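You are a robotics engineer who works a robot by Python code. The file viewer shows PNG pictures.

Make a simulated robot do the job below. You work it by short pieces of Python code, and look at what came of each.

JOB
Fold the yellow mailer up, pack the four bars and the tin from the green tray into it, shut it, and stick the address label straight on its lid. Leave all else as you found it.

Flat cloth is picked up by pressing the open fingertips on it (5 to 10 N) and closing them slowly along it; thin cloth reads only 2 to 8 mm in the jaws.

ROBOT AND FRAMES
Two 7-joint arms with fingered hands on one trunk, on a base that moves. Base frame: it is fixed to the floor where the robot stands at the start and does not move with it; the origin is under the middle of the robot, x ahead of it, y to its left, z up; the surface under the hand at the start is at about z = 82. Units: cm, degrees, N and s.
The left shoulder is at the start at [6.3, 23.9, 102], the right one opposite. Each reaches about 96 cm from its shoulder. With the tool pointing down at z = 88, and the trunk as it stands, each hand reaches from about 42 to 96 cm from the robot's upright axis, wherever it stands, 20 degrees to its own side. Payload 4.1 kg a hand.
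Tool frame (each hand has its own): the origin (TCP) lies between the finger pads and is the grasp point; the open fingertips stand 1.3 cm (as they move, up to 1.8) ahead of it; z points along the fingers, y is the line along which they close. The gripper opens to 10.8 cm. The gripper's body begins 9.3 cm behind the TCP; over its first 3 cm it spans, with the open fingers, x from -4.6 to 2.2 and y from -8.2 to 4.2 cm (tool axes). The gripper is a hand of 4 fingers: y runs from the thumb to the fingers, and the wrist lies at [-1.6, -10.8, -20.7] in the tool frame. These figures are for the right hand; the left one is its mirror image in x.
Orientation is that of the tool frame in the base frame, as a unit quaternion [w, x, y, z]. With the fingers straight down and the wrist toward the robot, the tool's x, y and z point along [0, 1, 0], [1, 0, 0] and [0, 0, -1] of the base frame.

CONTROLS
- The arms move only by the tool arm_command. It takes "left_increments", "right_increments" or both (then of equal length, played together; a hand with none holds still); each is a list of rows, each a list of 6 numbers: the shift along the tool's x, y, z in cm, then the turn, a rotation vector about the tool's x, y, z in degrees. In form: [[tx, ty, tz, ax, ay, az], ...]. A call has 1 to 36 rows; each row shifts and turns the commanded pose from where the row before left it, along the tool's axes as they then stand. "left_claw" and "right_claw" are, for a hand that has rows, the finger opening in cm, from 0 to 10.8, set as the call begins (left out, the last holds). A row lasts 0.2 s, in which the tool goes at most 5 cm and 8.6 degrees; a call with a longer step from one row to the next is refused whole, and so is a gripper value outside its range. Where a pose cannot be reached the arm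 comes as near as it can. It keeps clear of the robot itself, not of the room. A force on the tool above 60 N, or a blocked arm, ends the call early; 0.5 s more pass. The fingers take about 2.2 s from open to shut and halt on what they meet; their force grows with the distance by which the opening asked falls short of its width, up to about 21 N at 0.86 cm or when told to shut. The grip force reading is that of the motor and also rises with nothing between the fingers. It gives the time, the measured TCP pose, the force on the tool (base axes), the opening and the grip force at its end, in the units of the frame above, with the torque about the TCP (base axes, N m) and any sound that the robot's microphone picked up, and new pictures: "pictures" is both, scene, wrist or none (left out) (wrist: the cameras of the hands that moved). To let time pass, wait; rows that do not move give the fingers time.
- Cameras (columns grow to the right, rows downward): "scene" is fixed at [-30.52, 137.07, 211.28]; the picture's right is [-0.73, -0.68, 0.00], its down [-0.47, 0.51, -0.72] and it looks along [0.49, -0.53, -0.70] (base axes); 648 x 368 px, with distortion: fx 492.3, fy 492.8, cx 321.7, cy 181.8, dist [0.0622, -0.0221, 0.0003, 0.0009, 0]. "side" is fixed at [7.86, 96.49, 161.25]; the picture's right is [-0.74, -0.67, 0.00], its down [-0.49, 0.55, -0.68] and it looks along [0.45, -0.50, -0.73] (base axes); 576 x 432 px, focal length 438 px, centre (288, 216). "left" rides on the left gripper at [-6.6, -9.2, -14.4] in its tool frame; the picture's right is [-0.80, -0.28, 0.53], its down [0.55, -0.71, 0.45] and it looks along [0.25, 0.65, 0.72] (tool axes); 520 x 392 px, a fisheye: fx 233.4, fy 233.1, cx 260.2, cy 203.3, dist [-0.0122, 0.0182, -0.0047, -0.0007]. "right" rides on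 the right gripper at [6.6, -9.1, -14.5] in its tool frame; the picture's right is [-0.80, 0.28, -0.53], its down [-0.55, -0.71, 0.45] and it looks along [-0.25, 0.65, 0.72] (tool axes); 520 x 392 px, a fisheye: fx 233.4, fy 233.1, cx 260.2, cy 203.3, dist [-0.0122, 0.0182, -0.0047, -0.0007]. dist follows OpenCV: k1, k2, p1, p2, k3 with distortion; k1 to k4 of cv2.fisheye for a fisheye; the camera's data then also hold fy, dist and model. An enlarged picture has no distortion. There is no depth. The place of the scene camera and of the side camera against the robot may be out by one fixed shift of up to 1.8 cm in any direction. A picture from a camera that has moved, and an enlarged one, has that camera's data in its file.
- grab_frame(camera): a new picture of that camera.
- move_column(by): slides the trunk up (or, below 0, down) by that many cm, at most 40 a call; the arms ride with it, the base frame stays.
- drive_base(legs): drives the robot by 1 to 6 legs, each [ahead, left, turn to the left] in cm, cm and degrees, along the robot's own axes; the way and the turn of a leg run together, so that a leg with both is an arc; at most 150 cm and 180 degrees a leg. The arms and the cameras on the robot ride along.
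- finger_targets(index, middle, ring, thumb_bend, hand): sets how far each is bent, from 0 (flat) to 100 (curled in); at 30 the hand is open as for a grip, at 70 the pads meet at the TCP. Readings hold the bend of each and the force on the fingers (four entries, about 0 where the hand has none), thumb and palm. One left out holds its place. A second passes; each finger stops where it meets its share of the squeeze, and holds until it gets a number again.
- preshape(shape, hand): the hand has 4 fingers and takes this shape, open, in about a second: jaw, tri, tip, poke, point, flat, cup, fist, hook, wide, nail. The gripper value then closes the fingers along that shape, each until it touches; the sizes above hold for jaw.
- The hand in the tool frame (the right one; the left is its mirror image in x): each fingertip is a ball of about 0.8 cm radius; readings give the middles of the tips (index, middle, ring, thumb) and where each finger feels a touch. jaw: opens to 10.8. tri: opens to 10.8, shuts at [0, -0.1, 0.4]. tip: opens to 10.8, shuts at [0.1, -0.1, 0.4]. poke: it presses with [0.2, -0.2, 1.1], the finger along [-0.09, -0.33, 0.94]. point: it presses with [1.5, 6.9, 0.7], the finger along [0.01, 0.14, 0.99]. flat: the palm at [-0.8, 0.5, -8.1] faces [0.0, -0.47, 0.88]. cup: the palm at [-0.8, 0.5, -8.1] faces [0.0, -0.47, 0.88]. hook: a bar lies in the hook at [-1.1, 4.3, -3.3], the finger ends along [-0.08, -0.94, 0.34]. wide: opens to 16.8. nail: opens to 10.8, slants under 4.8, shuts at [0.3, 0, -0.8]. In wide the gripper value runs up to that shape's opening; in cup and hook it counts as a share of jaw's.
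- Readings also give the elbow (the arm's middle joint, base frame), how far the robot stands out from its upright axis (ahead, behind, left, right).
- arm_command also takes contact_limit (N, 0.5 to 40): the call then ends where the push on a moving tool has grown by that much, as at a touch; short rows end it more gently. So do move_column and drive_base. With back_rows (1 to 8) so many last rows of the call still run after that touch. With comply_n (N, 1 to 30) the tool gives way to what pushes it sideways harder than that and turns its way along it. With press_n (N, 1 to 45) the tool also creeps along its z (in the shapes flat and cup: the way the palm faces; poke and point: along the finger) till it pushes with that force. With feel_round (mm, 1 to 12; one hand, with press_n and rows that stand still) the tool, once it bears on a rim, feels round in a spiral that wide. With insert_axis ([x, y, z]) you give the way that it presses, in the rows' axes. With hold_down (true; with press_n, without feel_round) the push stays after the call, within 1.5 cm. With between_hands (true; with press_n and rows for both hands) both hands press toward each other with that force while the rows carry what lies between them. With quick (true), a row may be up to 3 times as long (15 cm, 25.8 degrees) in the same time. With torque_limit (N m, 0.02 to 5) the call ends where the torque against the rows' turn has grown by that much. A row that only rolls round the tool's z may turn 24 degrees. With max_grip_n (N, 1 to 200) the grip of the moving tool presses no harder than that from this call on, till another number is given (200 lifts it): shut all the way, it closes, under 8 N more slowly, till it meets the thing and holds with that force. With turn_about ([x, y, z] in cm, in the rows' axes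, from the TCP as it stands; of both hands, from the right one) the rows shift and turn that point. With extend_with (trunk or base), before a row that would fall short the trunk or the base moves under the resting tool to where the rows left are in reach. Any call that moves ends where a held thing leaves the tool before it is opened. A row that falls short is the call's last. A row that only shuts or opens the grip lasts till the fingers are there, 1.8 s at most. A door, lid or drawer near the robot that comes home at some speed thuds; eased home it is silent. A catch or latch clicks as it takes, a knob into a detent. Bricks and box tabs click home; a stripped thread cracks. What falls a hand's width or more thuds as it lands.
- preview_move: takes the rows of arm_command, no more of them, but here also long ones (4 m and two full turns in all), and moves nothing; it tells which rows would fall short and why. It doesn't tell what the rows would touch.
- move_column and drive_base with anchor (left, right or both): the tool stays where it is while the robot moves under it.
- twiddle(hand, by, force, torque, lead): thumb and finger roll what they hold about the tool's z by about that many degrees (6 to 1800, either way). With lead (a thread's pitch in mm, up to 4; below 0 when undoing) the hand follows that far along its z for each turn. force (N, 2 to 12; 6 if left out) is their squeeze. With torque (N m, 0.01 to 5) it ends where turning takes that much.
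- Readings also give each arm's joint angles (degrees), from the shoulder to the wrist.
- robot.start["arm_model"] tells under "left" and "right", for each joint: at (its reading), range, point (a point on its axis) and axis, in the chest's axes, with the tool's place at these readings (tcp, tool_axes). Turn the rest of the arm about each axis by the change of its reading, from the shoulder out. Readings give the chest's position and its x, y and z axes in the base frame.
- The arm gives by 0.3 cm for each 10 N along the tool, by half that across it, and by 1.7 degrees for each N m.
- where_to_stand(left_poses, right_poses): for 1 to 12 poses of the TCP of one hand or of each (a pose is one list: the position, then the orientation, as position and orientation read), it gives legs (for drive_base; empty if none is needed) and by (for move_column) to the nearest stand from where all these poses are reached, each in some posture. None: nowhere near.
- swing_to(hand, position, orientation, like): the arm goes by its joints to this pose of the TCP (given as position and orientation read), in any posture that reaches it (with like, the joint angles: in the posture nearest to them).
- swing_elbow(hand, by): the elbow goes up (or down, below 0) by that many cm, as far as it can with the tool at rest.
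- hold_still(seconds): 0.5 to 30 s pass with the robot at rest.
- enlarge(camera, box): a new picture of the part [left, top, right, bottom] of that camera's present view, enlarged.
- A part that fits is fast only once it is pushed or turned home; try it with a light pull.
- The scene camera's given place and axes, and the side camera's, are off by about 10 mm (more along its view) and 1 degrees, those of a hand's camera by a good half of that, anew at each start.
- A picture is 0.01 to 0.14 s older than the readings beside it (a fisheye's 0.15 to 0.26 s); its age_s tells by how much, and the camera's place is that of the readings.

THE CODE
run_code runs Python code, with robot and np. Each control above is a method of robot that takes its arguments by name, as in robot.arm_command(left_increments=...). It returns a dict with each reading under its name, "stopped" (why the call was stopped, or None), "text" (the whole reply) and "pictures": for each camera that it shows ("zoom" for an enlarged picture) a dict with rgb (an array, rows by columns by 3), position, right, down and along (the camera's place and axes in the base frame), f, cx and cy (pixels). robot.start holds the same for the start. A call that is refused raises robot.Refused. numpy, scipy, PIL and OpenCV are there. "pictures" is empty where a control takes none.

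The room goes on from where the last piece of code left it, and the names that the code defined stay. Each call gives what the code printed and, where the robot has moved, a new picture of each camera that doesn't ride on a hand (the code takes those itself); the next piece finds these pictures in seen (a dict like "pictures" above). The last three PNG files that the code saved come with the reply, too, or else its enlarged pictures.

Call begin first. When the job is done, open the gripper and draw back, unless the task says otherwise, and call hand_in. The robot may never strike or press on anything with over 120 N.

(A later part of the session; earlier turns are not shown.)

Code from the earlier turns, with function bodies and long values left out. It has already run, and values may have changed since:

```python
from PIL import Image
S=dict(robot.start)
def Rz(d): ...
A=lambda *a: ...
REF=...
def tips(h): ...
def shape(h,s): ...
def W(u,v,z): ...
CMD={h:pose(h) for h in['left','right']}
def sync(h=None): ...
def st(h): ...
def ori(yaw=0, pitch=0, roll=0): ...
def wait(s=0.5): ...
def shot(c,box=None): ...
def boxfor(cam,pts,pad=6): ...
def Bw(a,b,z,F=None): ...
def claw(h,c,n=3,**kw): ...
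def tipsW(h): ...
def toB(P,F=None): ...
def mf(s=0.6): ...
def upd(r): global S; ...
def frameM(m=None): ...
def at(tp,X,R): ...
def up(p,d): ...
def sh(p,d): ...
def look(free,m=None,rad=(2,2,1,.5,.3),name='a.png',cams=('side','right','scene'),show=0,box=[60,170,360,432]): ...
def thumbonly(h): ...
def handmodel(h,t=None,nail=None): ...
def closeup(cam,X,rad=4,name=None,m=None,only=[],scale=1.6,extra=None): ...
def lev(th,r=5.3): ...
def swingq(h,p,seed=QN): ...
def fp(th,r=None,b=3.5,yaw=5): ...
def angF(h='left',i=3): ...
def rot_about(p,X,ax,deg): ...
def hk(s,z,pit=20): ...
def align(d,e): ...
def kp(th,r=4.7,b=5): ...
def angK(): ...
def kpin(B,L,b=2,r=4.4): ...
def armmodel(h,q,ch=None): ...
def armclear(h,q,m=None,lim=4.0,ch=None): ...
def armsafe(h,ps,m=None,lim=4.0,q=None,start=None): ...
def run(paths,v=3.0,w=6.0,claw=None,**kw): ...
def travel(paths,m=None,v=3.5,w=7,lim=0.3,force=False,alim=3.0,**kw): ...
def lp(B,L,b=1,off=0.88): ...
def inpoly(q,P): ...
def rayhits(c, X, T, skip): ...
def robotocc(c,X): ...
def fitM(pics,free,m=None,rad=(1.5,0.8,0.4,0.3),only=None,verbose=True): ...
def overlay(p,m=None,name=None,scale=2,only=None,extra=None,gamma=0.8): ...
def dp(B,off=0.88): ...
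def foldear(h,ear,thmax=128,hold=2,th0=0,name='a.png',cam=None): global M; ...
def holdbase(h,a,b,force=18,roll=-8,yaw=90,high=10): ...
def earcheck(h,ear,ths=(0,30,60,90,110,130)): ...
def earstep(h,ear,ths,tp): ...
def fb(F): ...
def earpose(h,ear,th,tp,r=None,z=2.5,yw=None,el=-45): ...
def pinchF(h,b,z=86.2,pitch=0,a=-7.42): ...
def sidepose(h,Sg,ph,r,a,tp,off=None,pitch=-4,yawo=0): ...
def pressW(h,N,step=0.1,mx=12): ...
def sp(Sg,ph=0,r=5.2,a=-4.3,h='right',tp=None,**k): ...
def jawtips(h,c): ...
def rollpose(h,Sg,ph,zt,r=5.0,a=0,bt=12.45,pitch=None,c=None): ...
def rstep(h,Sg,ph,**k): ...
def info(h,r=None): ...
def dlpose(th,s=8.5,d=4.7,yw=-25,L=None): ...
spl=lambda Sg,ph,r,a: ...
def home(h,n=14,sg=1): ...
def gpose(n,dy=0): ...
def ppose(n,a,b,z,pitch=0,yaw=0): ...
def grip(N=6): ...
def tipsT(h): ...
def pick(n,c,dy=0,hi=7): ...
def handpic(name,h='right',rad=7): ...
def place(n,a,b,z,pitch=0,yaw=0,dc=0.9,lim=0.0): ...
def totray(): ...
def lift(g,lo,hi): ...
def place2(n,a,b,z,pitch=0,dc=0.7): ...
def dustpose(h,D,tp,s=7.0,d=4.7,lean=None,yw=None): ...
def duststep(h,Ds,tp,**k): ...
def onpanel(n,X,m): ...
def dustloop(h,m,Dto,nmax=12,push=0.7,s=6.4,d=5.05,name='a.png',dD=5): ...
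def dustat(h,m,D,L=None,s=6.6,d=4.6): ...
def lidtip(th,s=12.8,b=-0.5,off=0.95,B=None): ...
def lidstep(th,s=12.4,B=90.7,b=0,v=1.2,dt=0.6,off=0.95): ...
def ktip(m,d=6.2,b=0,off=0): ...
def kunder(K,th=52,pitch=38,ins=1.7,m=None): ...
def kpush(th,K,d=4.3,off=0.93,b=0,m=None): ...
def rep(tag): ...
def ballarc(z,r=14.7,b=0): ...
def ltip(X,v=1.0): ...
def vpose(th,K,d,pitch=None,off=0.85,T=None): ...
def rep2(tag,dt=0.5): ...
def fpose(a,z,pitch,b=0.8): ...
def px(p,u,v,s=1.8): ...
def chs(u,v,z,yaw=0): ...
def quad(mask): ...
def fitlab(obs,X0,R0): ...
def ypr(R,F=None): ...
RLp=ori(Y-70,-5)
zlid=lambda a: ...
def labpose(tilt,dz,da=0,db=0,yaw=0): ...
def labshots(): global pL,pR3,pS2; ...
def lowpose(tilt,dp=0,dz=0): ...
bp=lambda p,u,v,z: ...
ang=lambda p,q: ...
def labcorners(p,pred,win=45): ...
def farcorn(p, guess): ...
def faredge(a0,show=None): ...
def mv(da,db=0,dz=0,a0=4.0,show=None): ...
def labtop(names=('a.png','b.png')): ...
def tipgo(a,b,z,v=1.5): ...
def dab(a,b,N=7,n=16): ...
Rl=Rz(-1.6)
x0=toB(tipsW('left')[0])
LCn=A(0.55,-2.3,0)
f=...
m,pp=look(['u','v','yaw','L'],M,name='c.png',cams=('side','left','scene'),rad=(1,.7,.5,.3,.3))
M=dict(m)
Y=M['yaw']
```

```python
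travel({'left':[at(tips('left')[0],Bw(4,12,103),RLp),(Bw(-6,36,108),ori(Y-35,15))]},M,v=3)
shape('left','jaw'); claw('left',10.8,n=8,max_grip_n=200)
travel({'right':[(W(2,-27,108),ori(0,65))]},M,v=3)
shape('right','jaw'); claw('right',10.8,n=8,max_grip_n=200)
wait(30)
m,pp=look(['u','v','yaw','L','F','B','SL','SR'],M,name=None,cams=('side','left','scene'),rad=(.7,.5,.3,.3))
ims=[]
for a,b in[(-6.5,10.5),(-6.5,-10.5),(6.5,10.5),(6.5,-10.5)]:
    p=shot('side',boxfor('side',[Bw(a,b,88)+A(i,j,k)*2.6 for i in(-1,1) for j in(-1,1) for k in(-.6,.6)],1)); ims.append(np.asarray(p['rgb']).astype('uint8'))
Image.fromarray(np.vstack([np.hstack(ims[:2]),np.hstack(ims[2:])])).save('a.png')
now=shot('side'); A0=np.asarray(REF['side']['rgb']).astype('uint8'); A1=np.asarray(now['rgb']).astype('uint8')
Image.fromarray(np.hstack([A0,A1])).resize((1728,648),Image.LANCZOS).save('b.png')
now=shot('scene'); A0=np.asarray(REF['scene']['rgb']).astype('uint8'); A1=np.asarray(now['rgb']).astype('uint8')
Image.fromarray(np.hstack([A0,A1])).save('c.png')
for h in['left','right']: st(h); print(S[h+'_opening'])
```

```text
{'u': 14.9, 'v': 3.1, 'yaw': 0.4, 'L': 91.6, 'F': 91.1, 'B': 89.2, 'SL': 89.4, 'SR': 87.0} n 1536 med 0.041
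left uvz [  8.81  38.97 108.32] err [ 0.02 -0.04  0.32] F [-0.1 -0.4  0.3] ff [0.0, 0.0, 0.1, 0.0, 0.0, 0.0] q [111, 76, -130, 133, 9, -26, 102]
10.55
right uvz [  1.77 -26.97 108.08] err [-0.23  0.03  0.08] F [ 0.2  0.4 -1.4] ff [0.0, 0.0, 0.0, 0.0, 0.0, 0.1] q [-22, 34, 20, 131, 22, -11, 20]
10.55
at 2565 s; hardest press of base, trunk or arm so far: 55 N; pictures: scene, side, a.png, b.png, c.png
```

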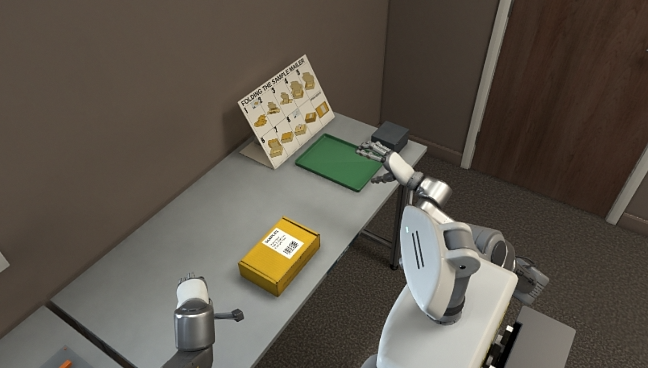

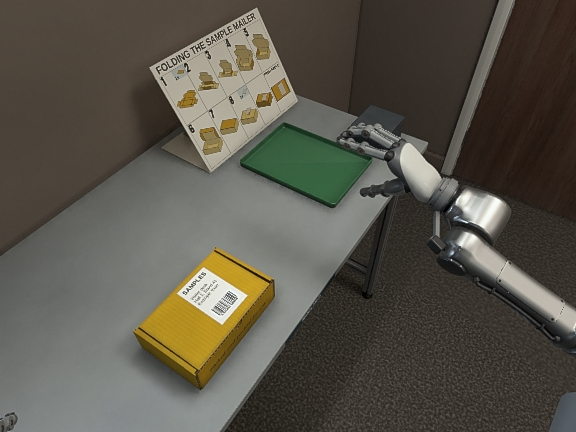

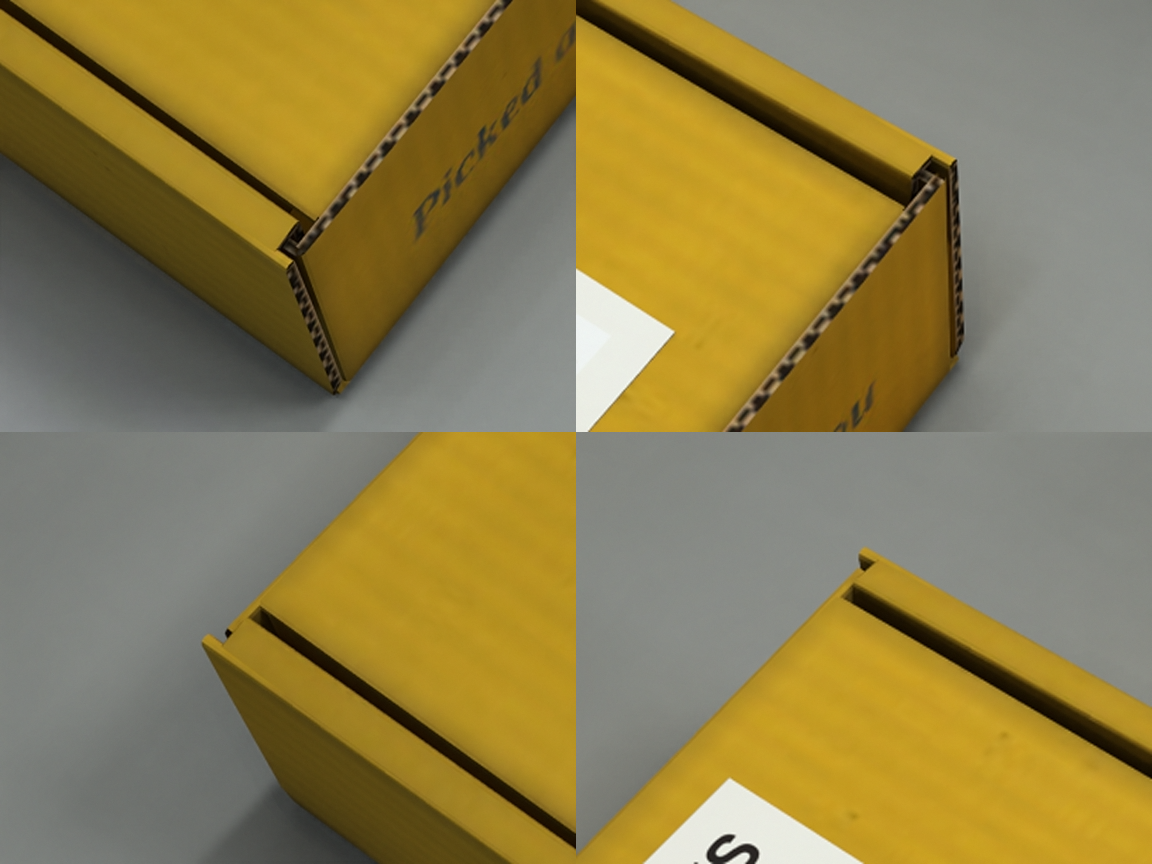

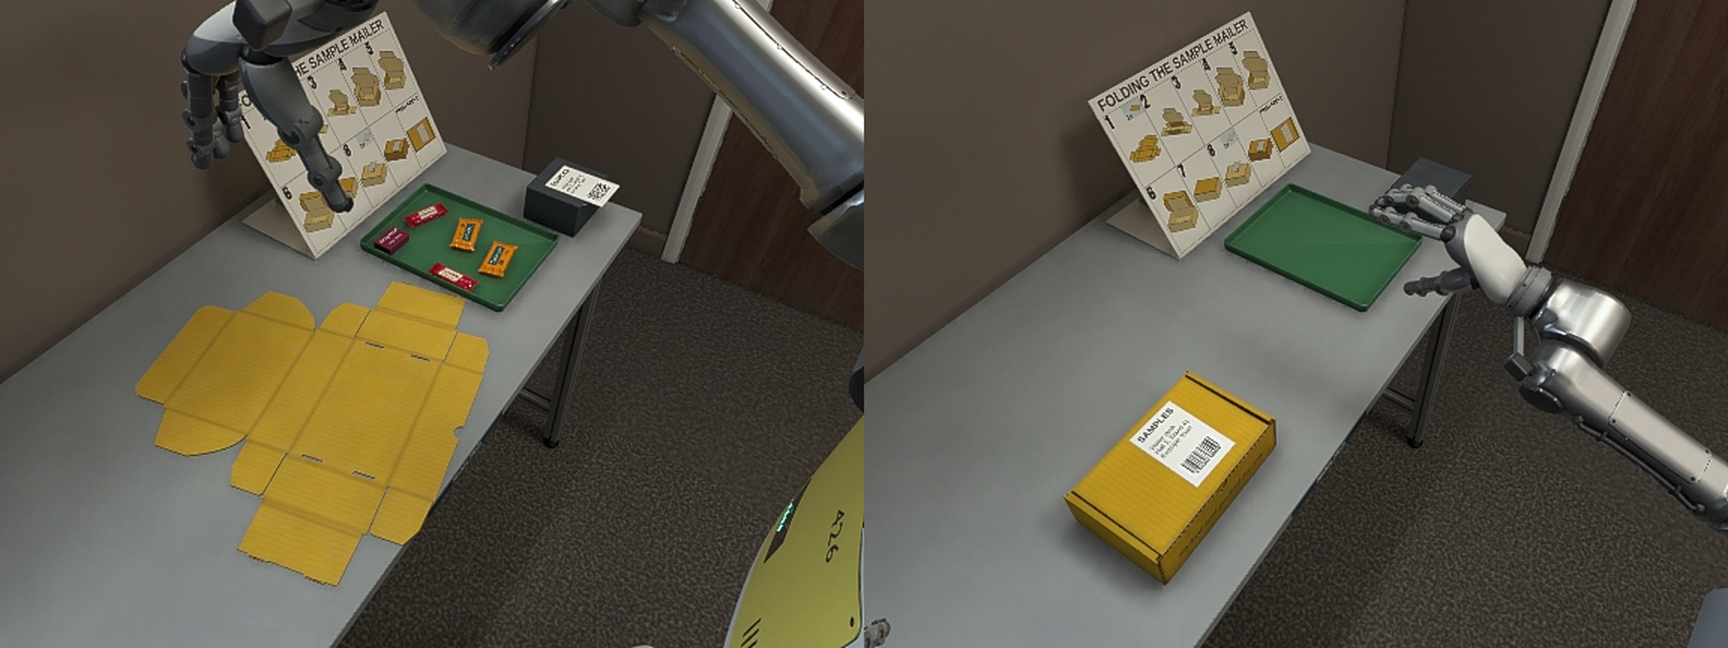

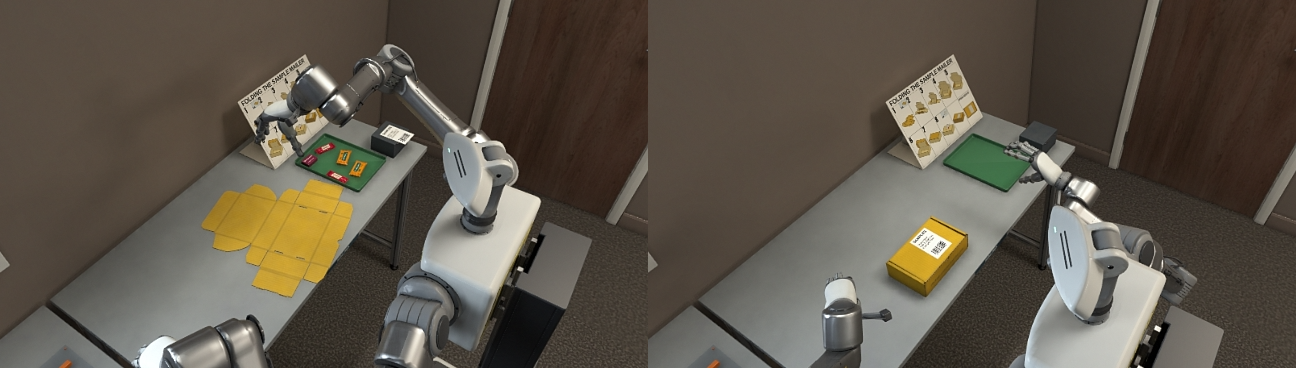

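```python
r=upd(robot.drive_base(legs=[[-15,0,0]],contact_limit=8)); sync('left'); sync('right'); print(r['stopped'],S['robot x, y, heading'])
wait(20)
p=shot('side',[100,200,320,410]); overlay(p,None,'a.png',1.8,only=[])
p=shot('side',[225,85,425,225]); overlay(p,None,'b.png',1.6,only=[])
m,pp=look(['u','v','yaw','L','F','B'],M,name=None,cams=('side','left','scene'),rad=(.7,.5,.3,.3))
```

```text
None [-32.55, 84.73, 8.4]
{'u': 15.0, 'v': 3.1, 'yaw': 0.3, 'L': 91.9, 'F': 91.0, 'B': 89.1} n 1453 med 0.032
at 2588 s; hardest press of base, trunk or arm so far: 55 N; pictures: scene, side, a.png, b.png
```

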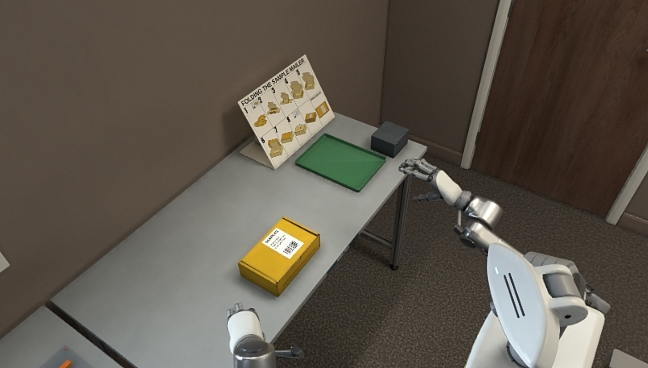

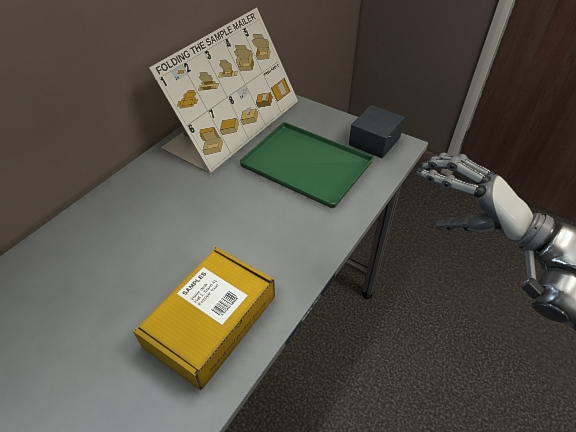

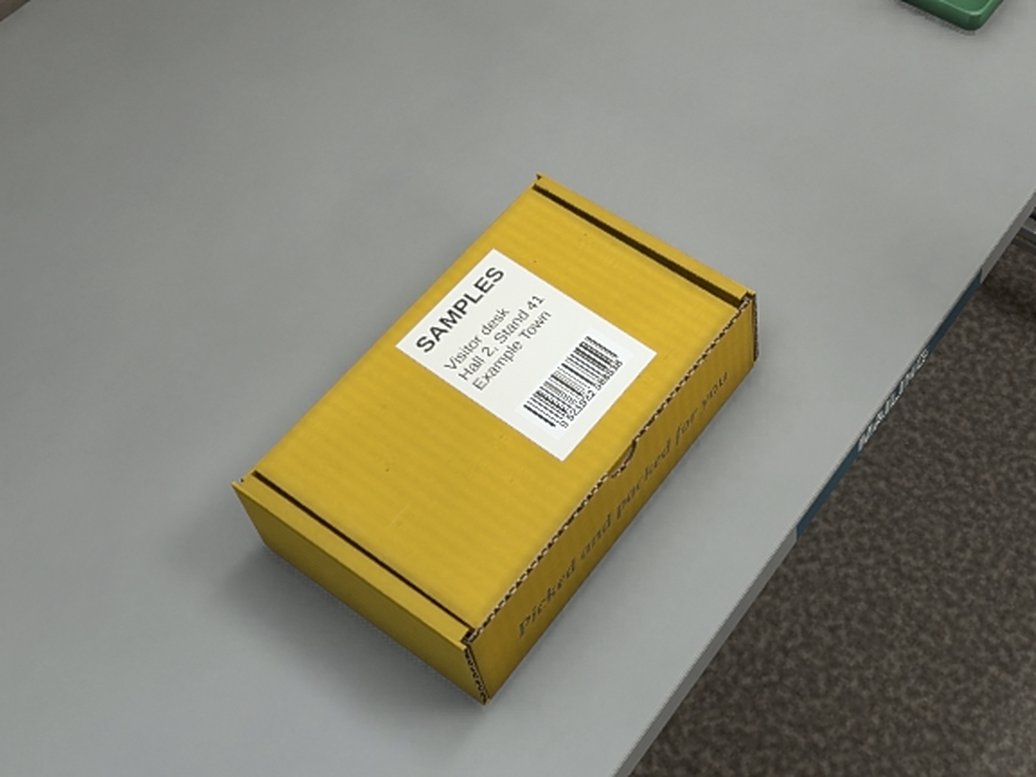

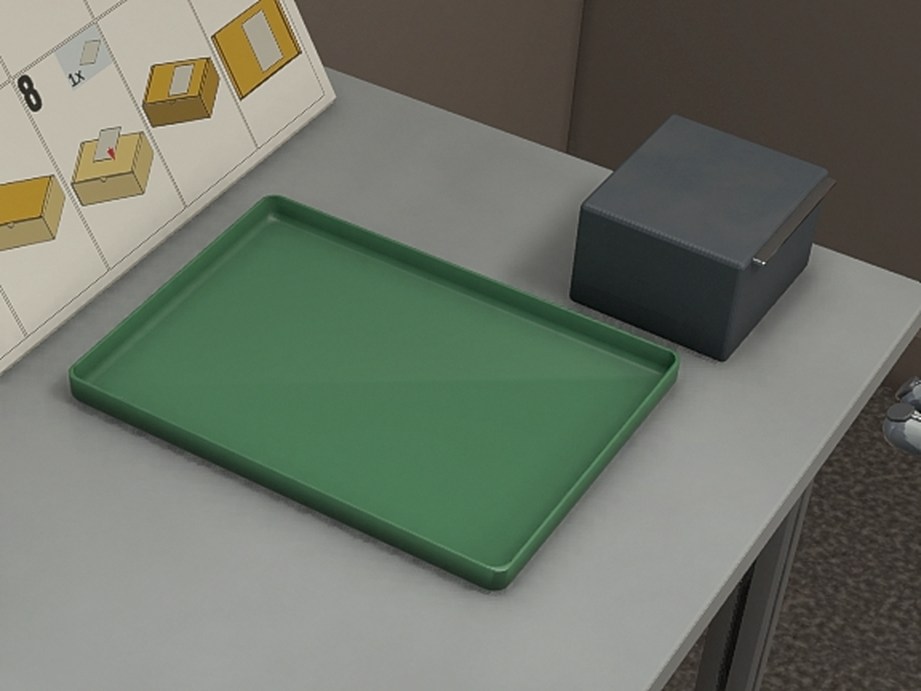

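```python
from PIL import Image
a = robot.grab_frame(camera="side")
b = robot.grab_frame(camera="scene")
Image.fromarray(np.asarray(a["pictures"]["side"]["rgb"]).astype(np.uint8)).resize((1152,864)).save("final_side.png")
Image.fromarray(np.asarray(b["pictures"]["scene"]["rgb"]).astype(np.uint8)).resize((1296,736)).save("final_scene.png")
print(a["text"][:1500])
```

```text
taken
at 2588 s; hardest press of base, trunk or arm so far: 55 N; pictures: final_side.png, final_scene.png
```

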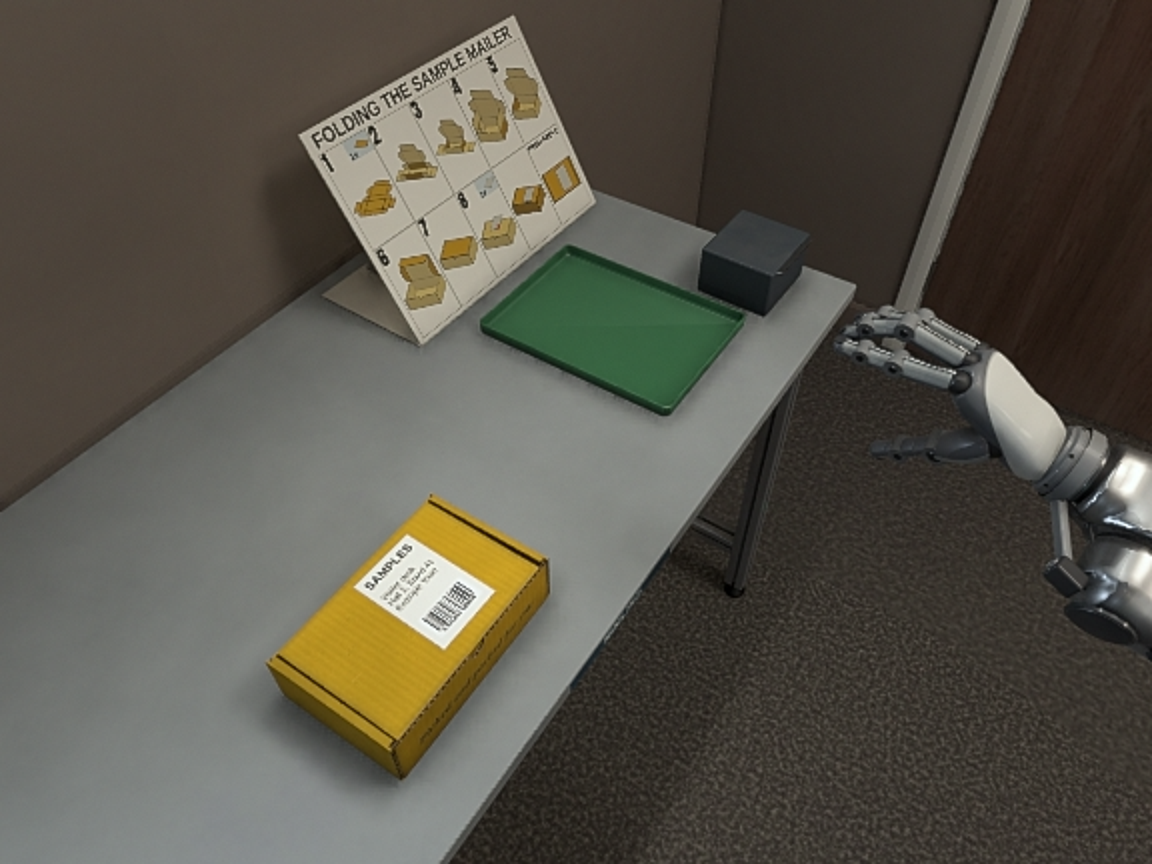

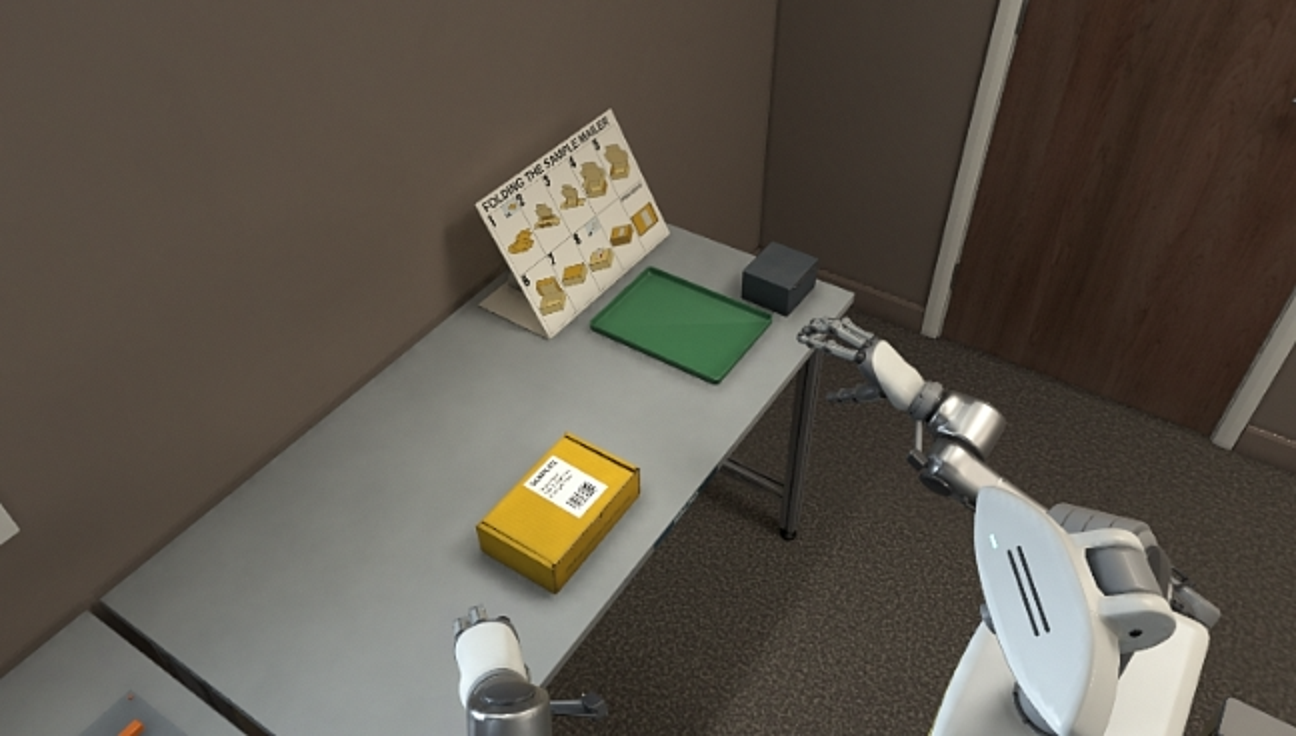

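Request:
hand_in()

```text
Handed in.
```

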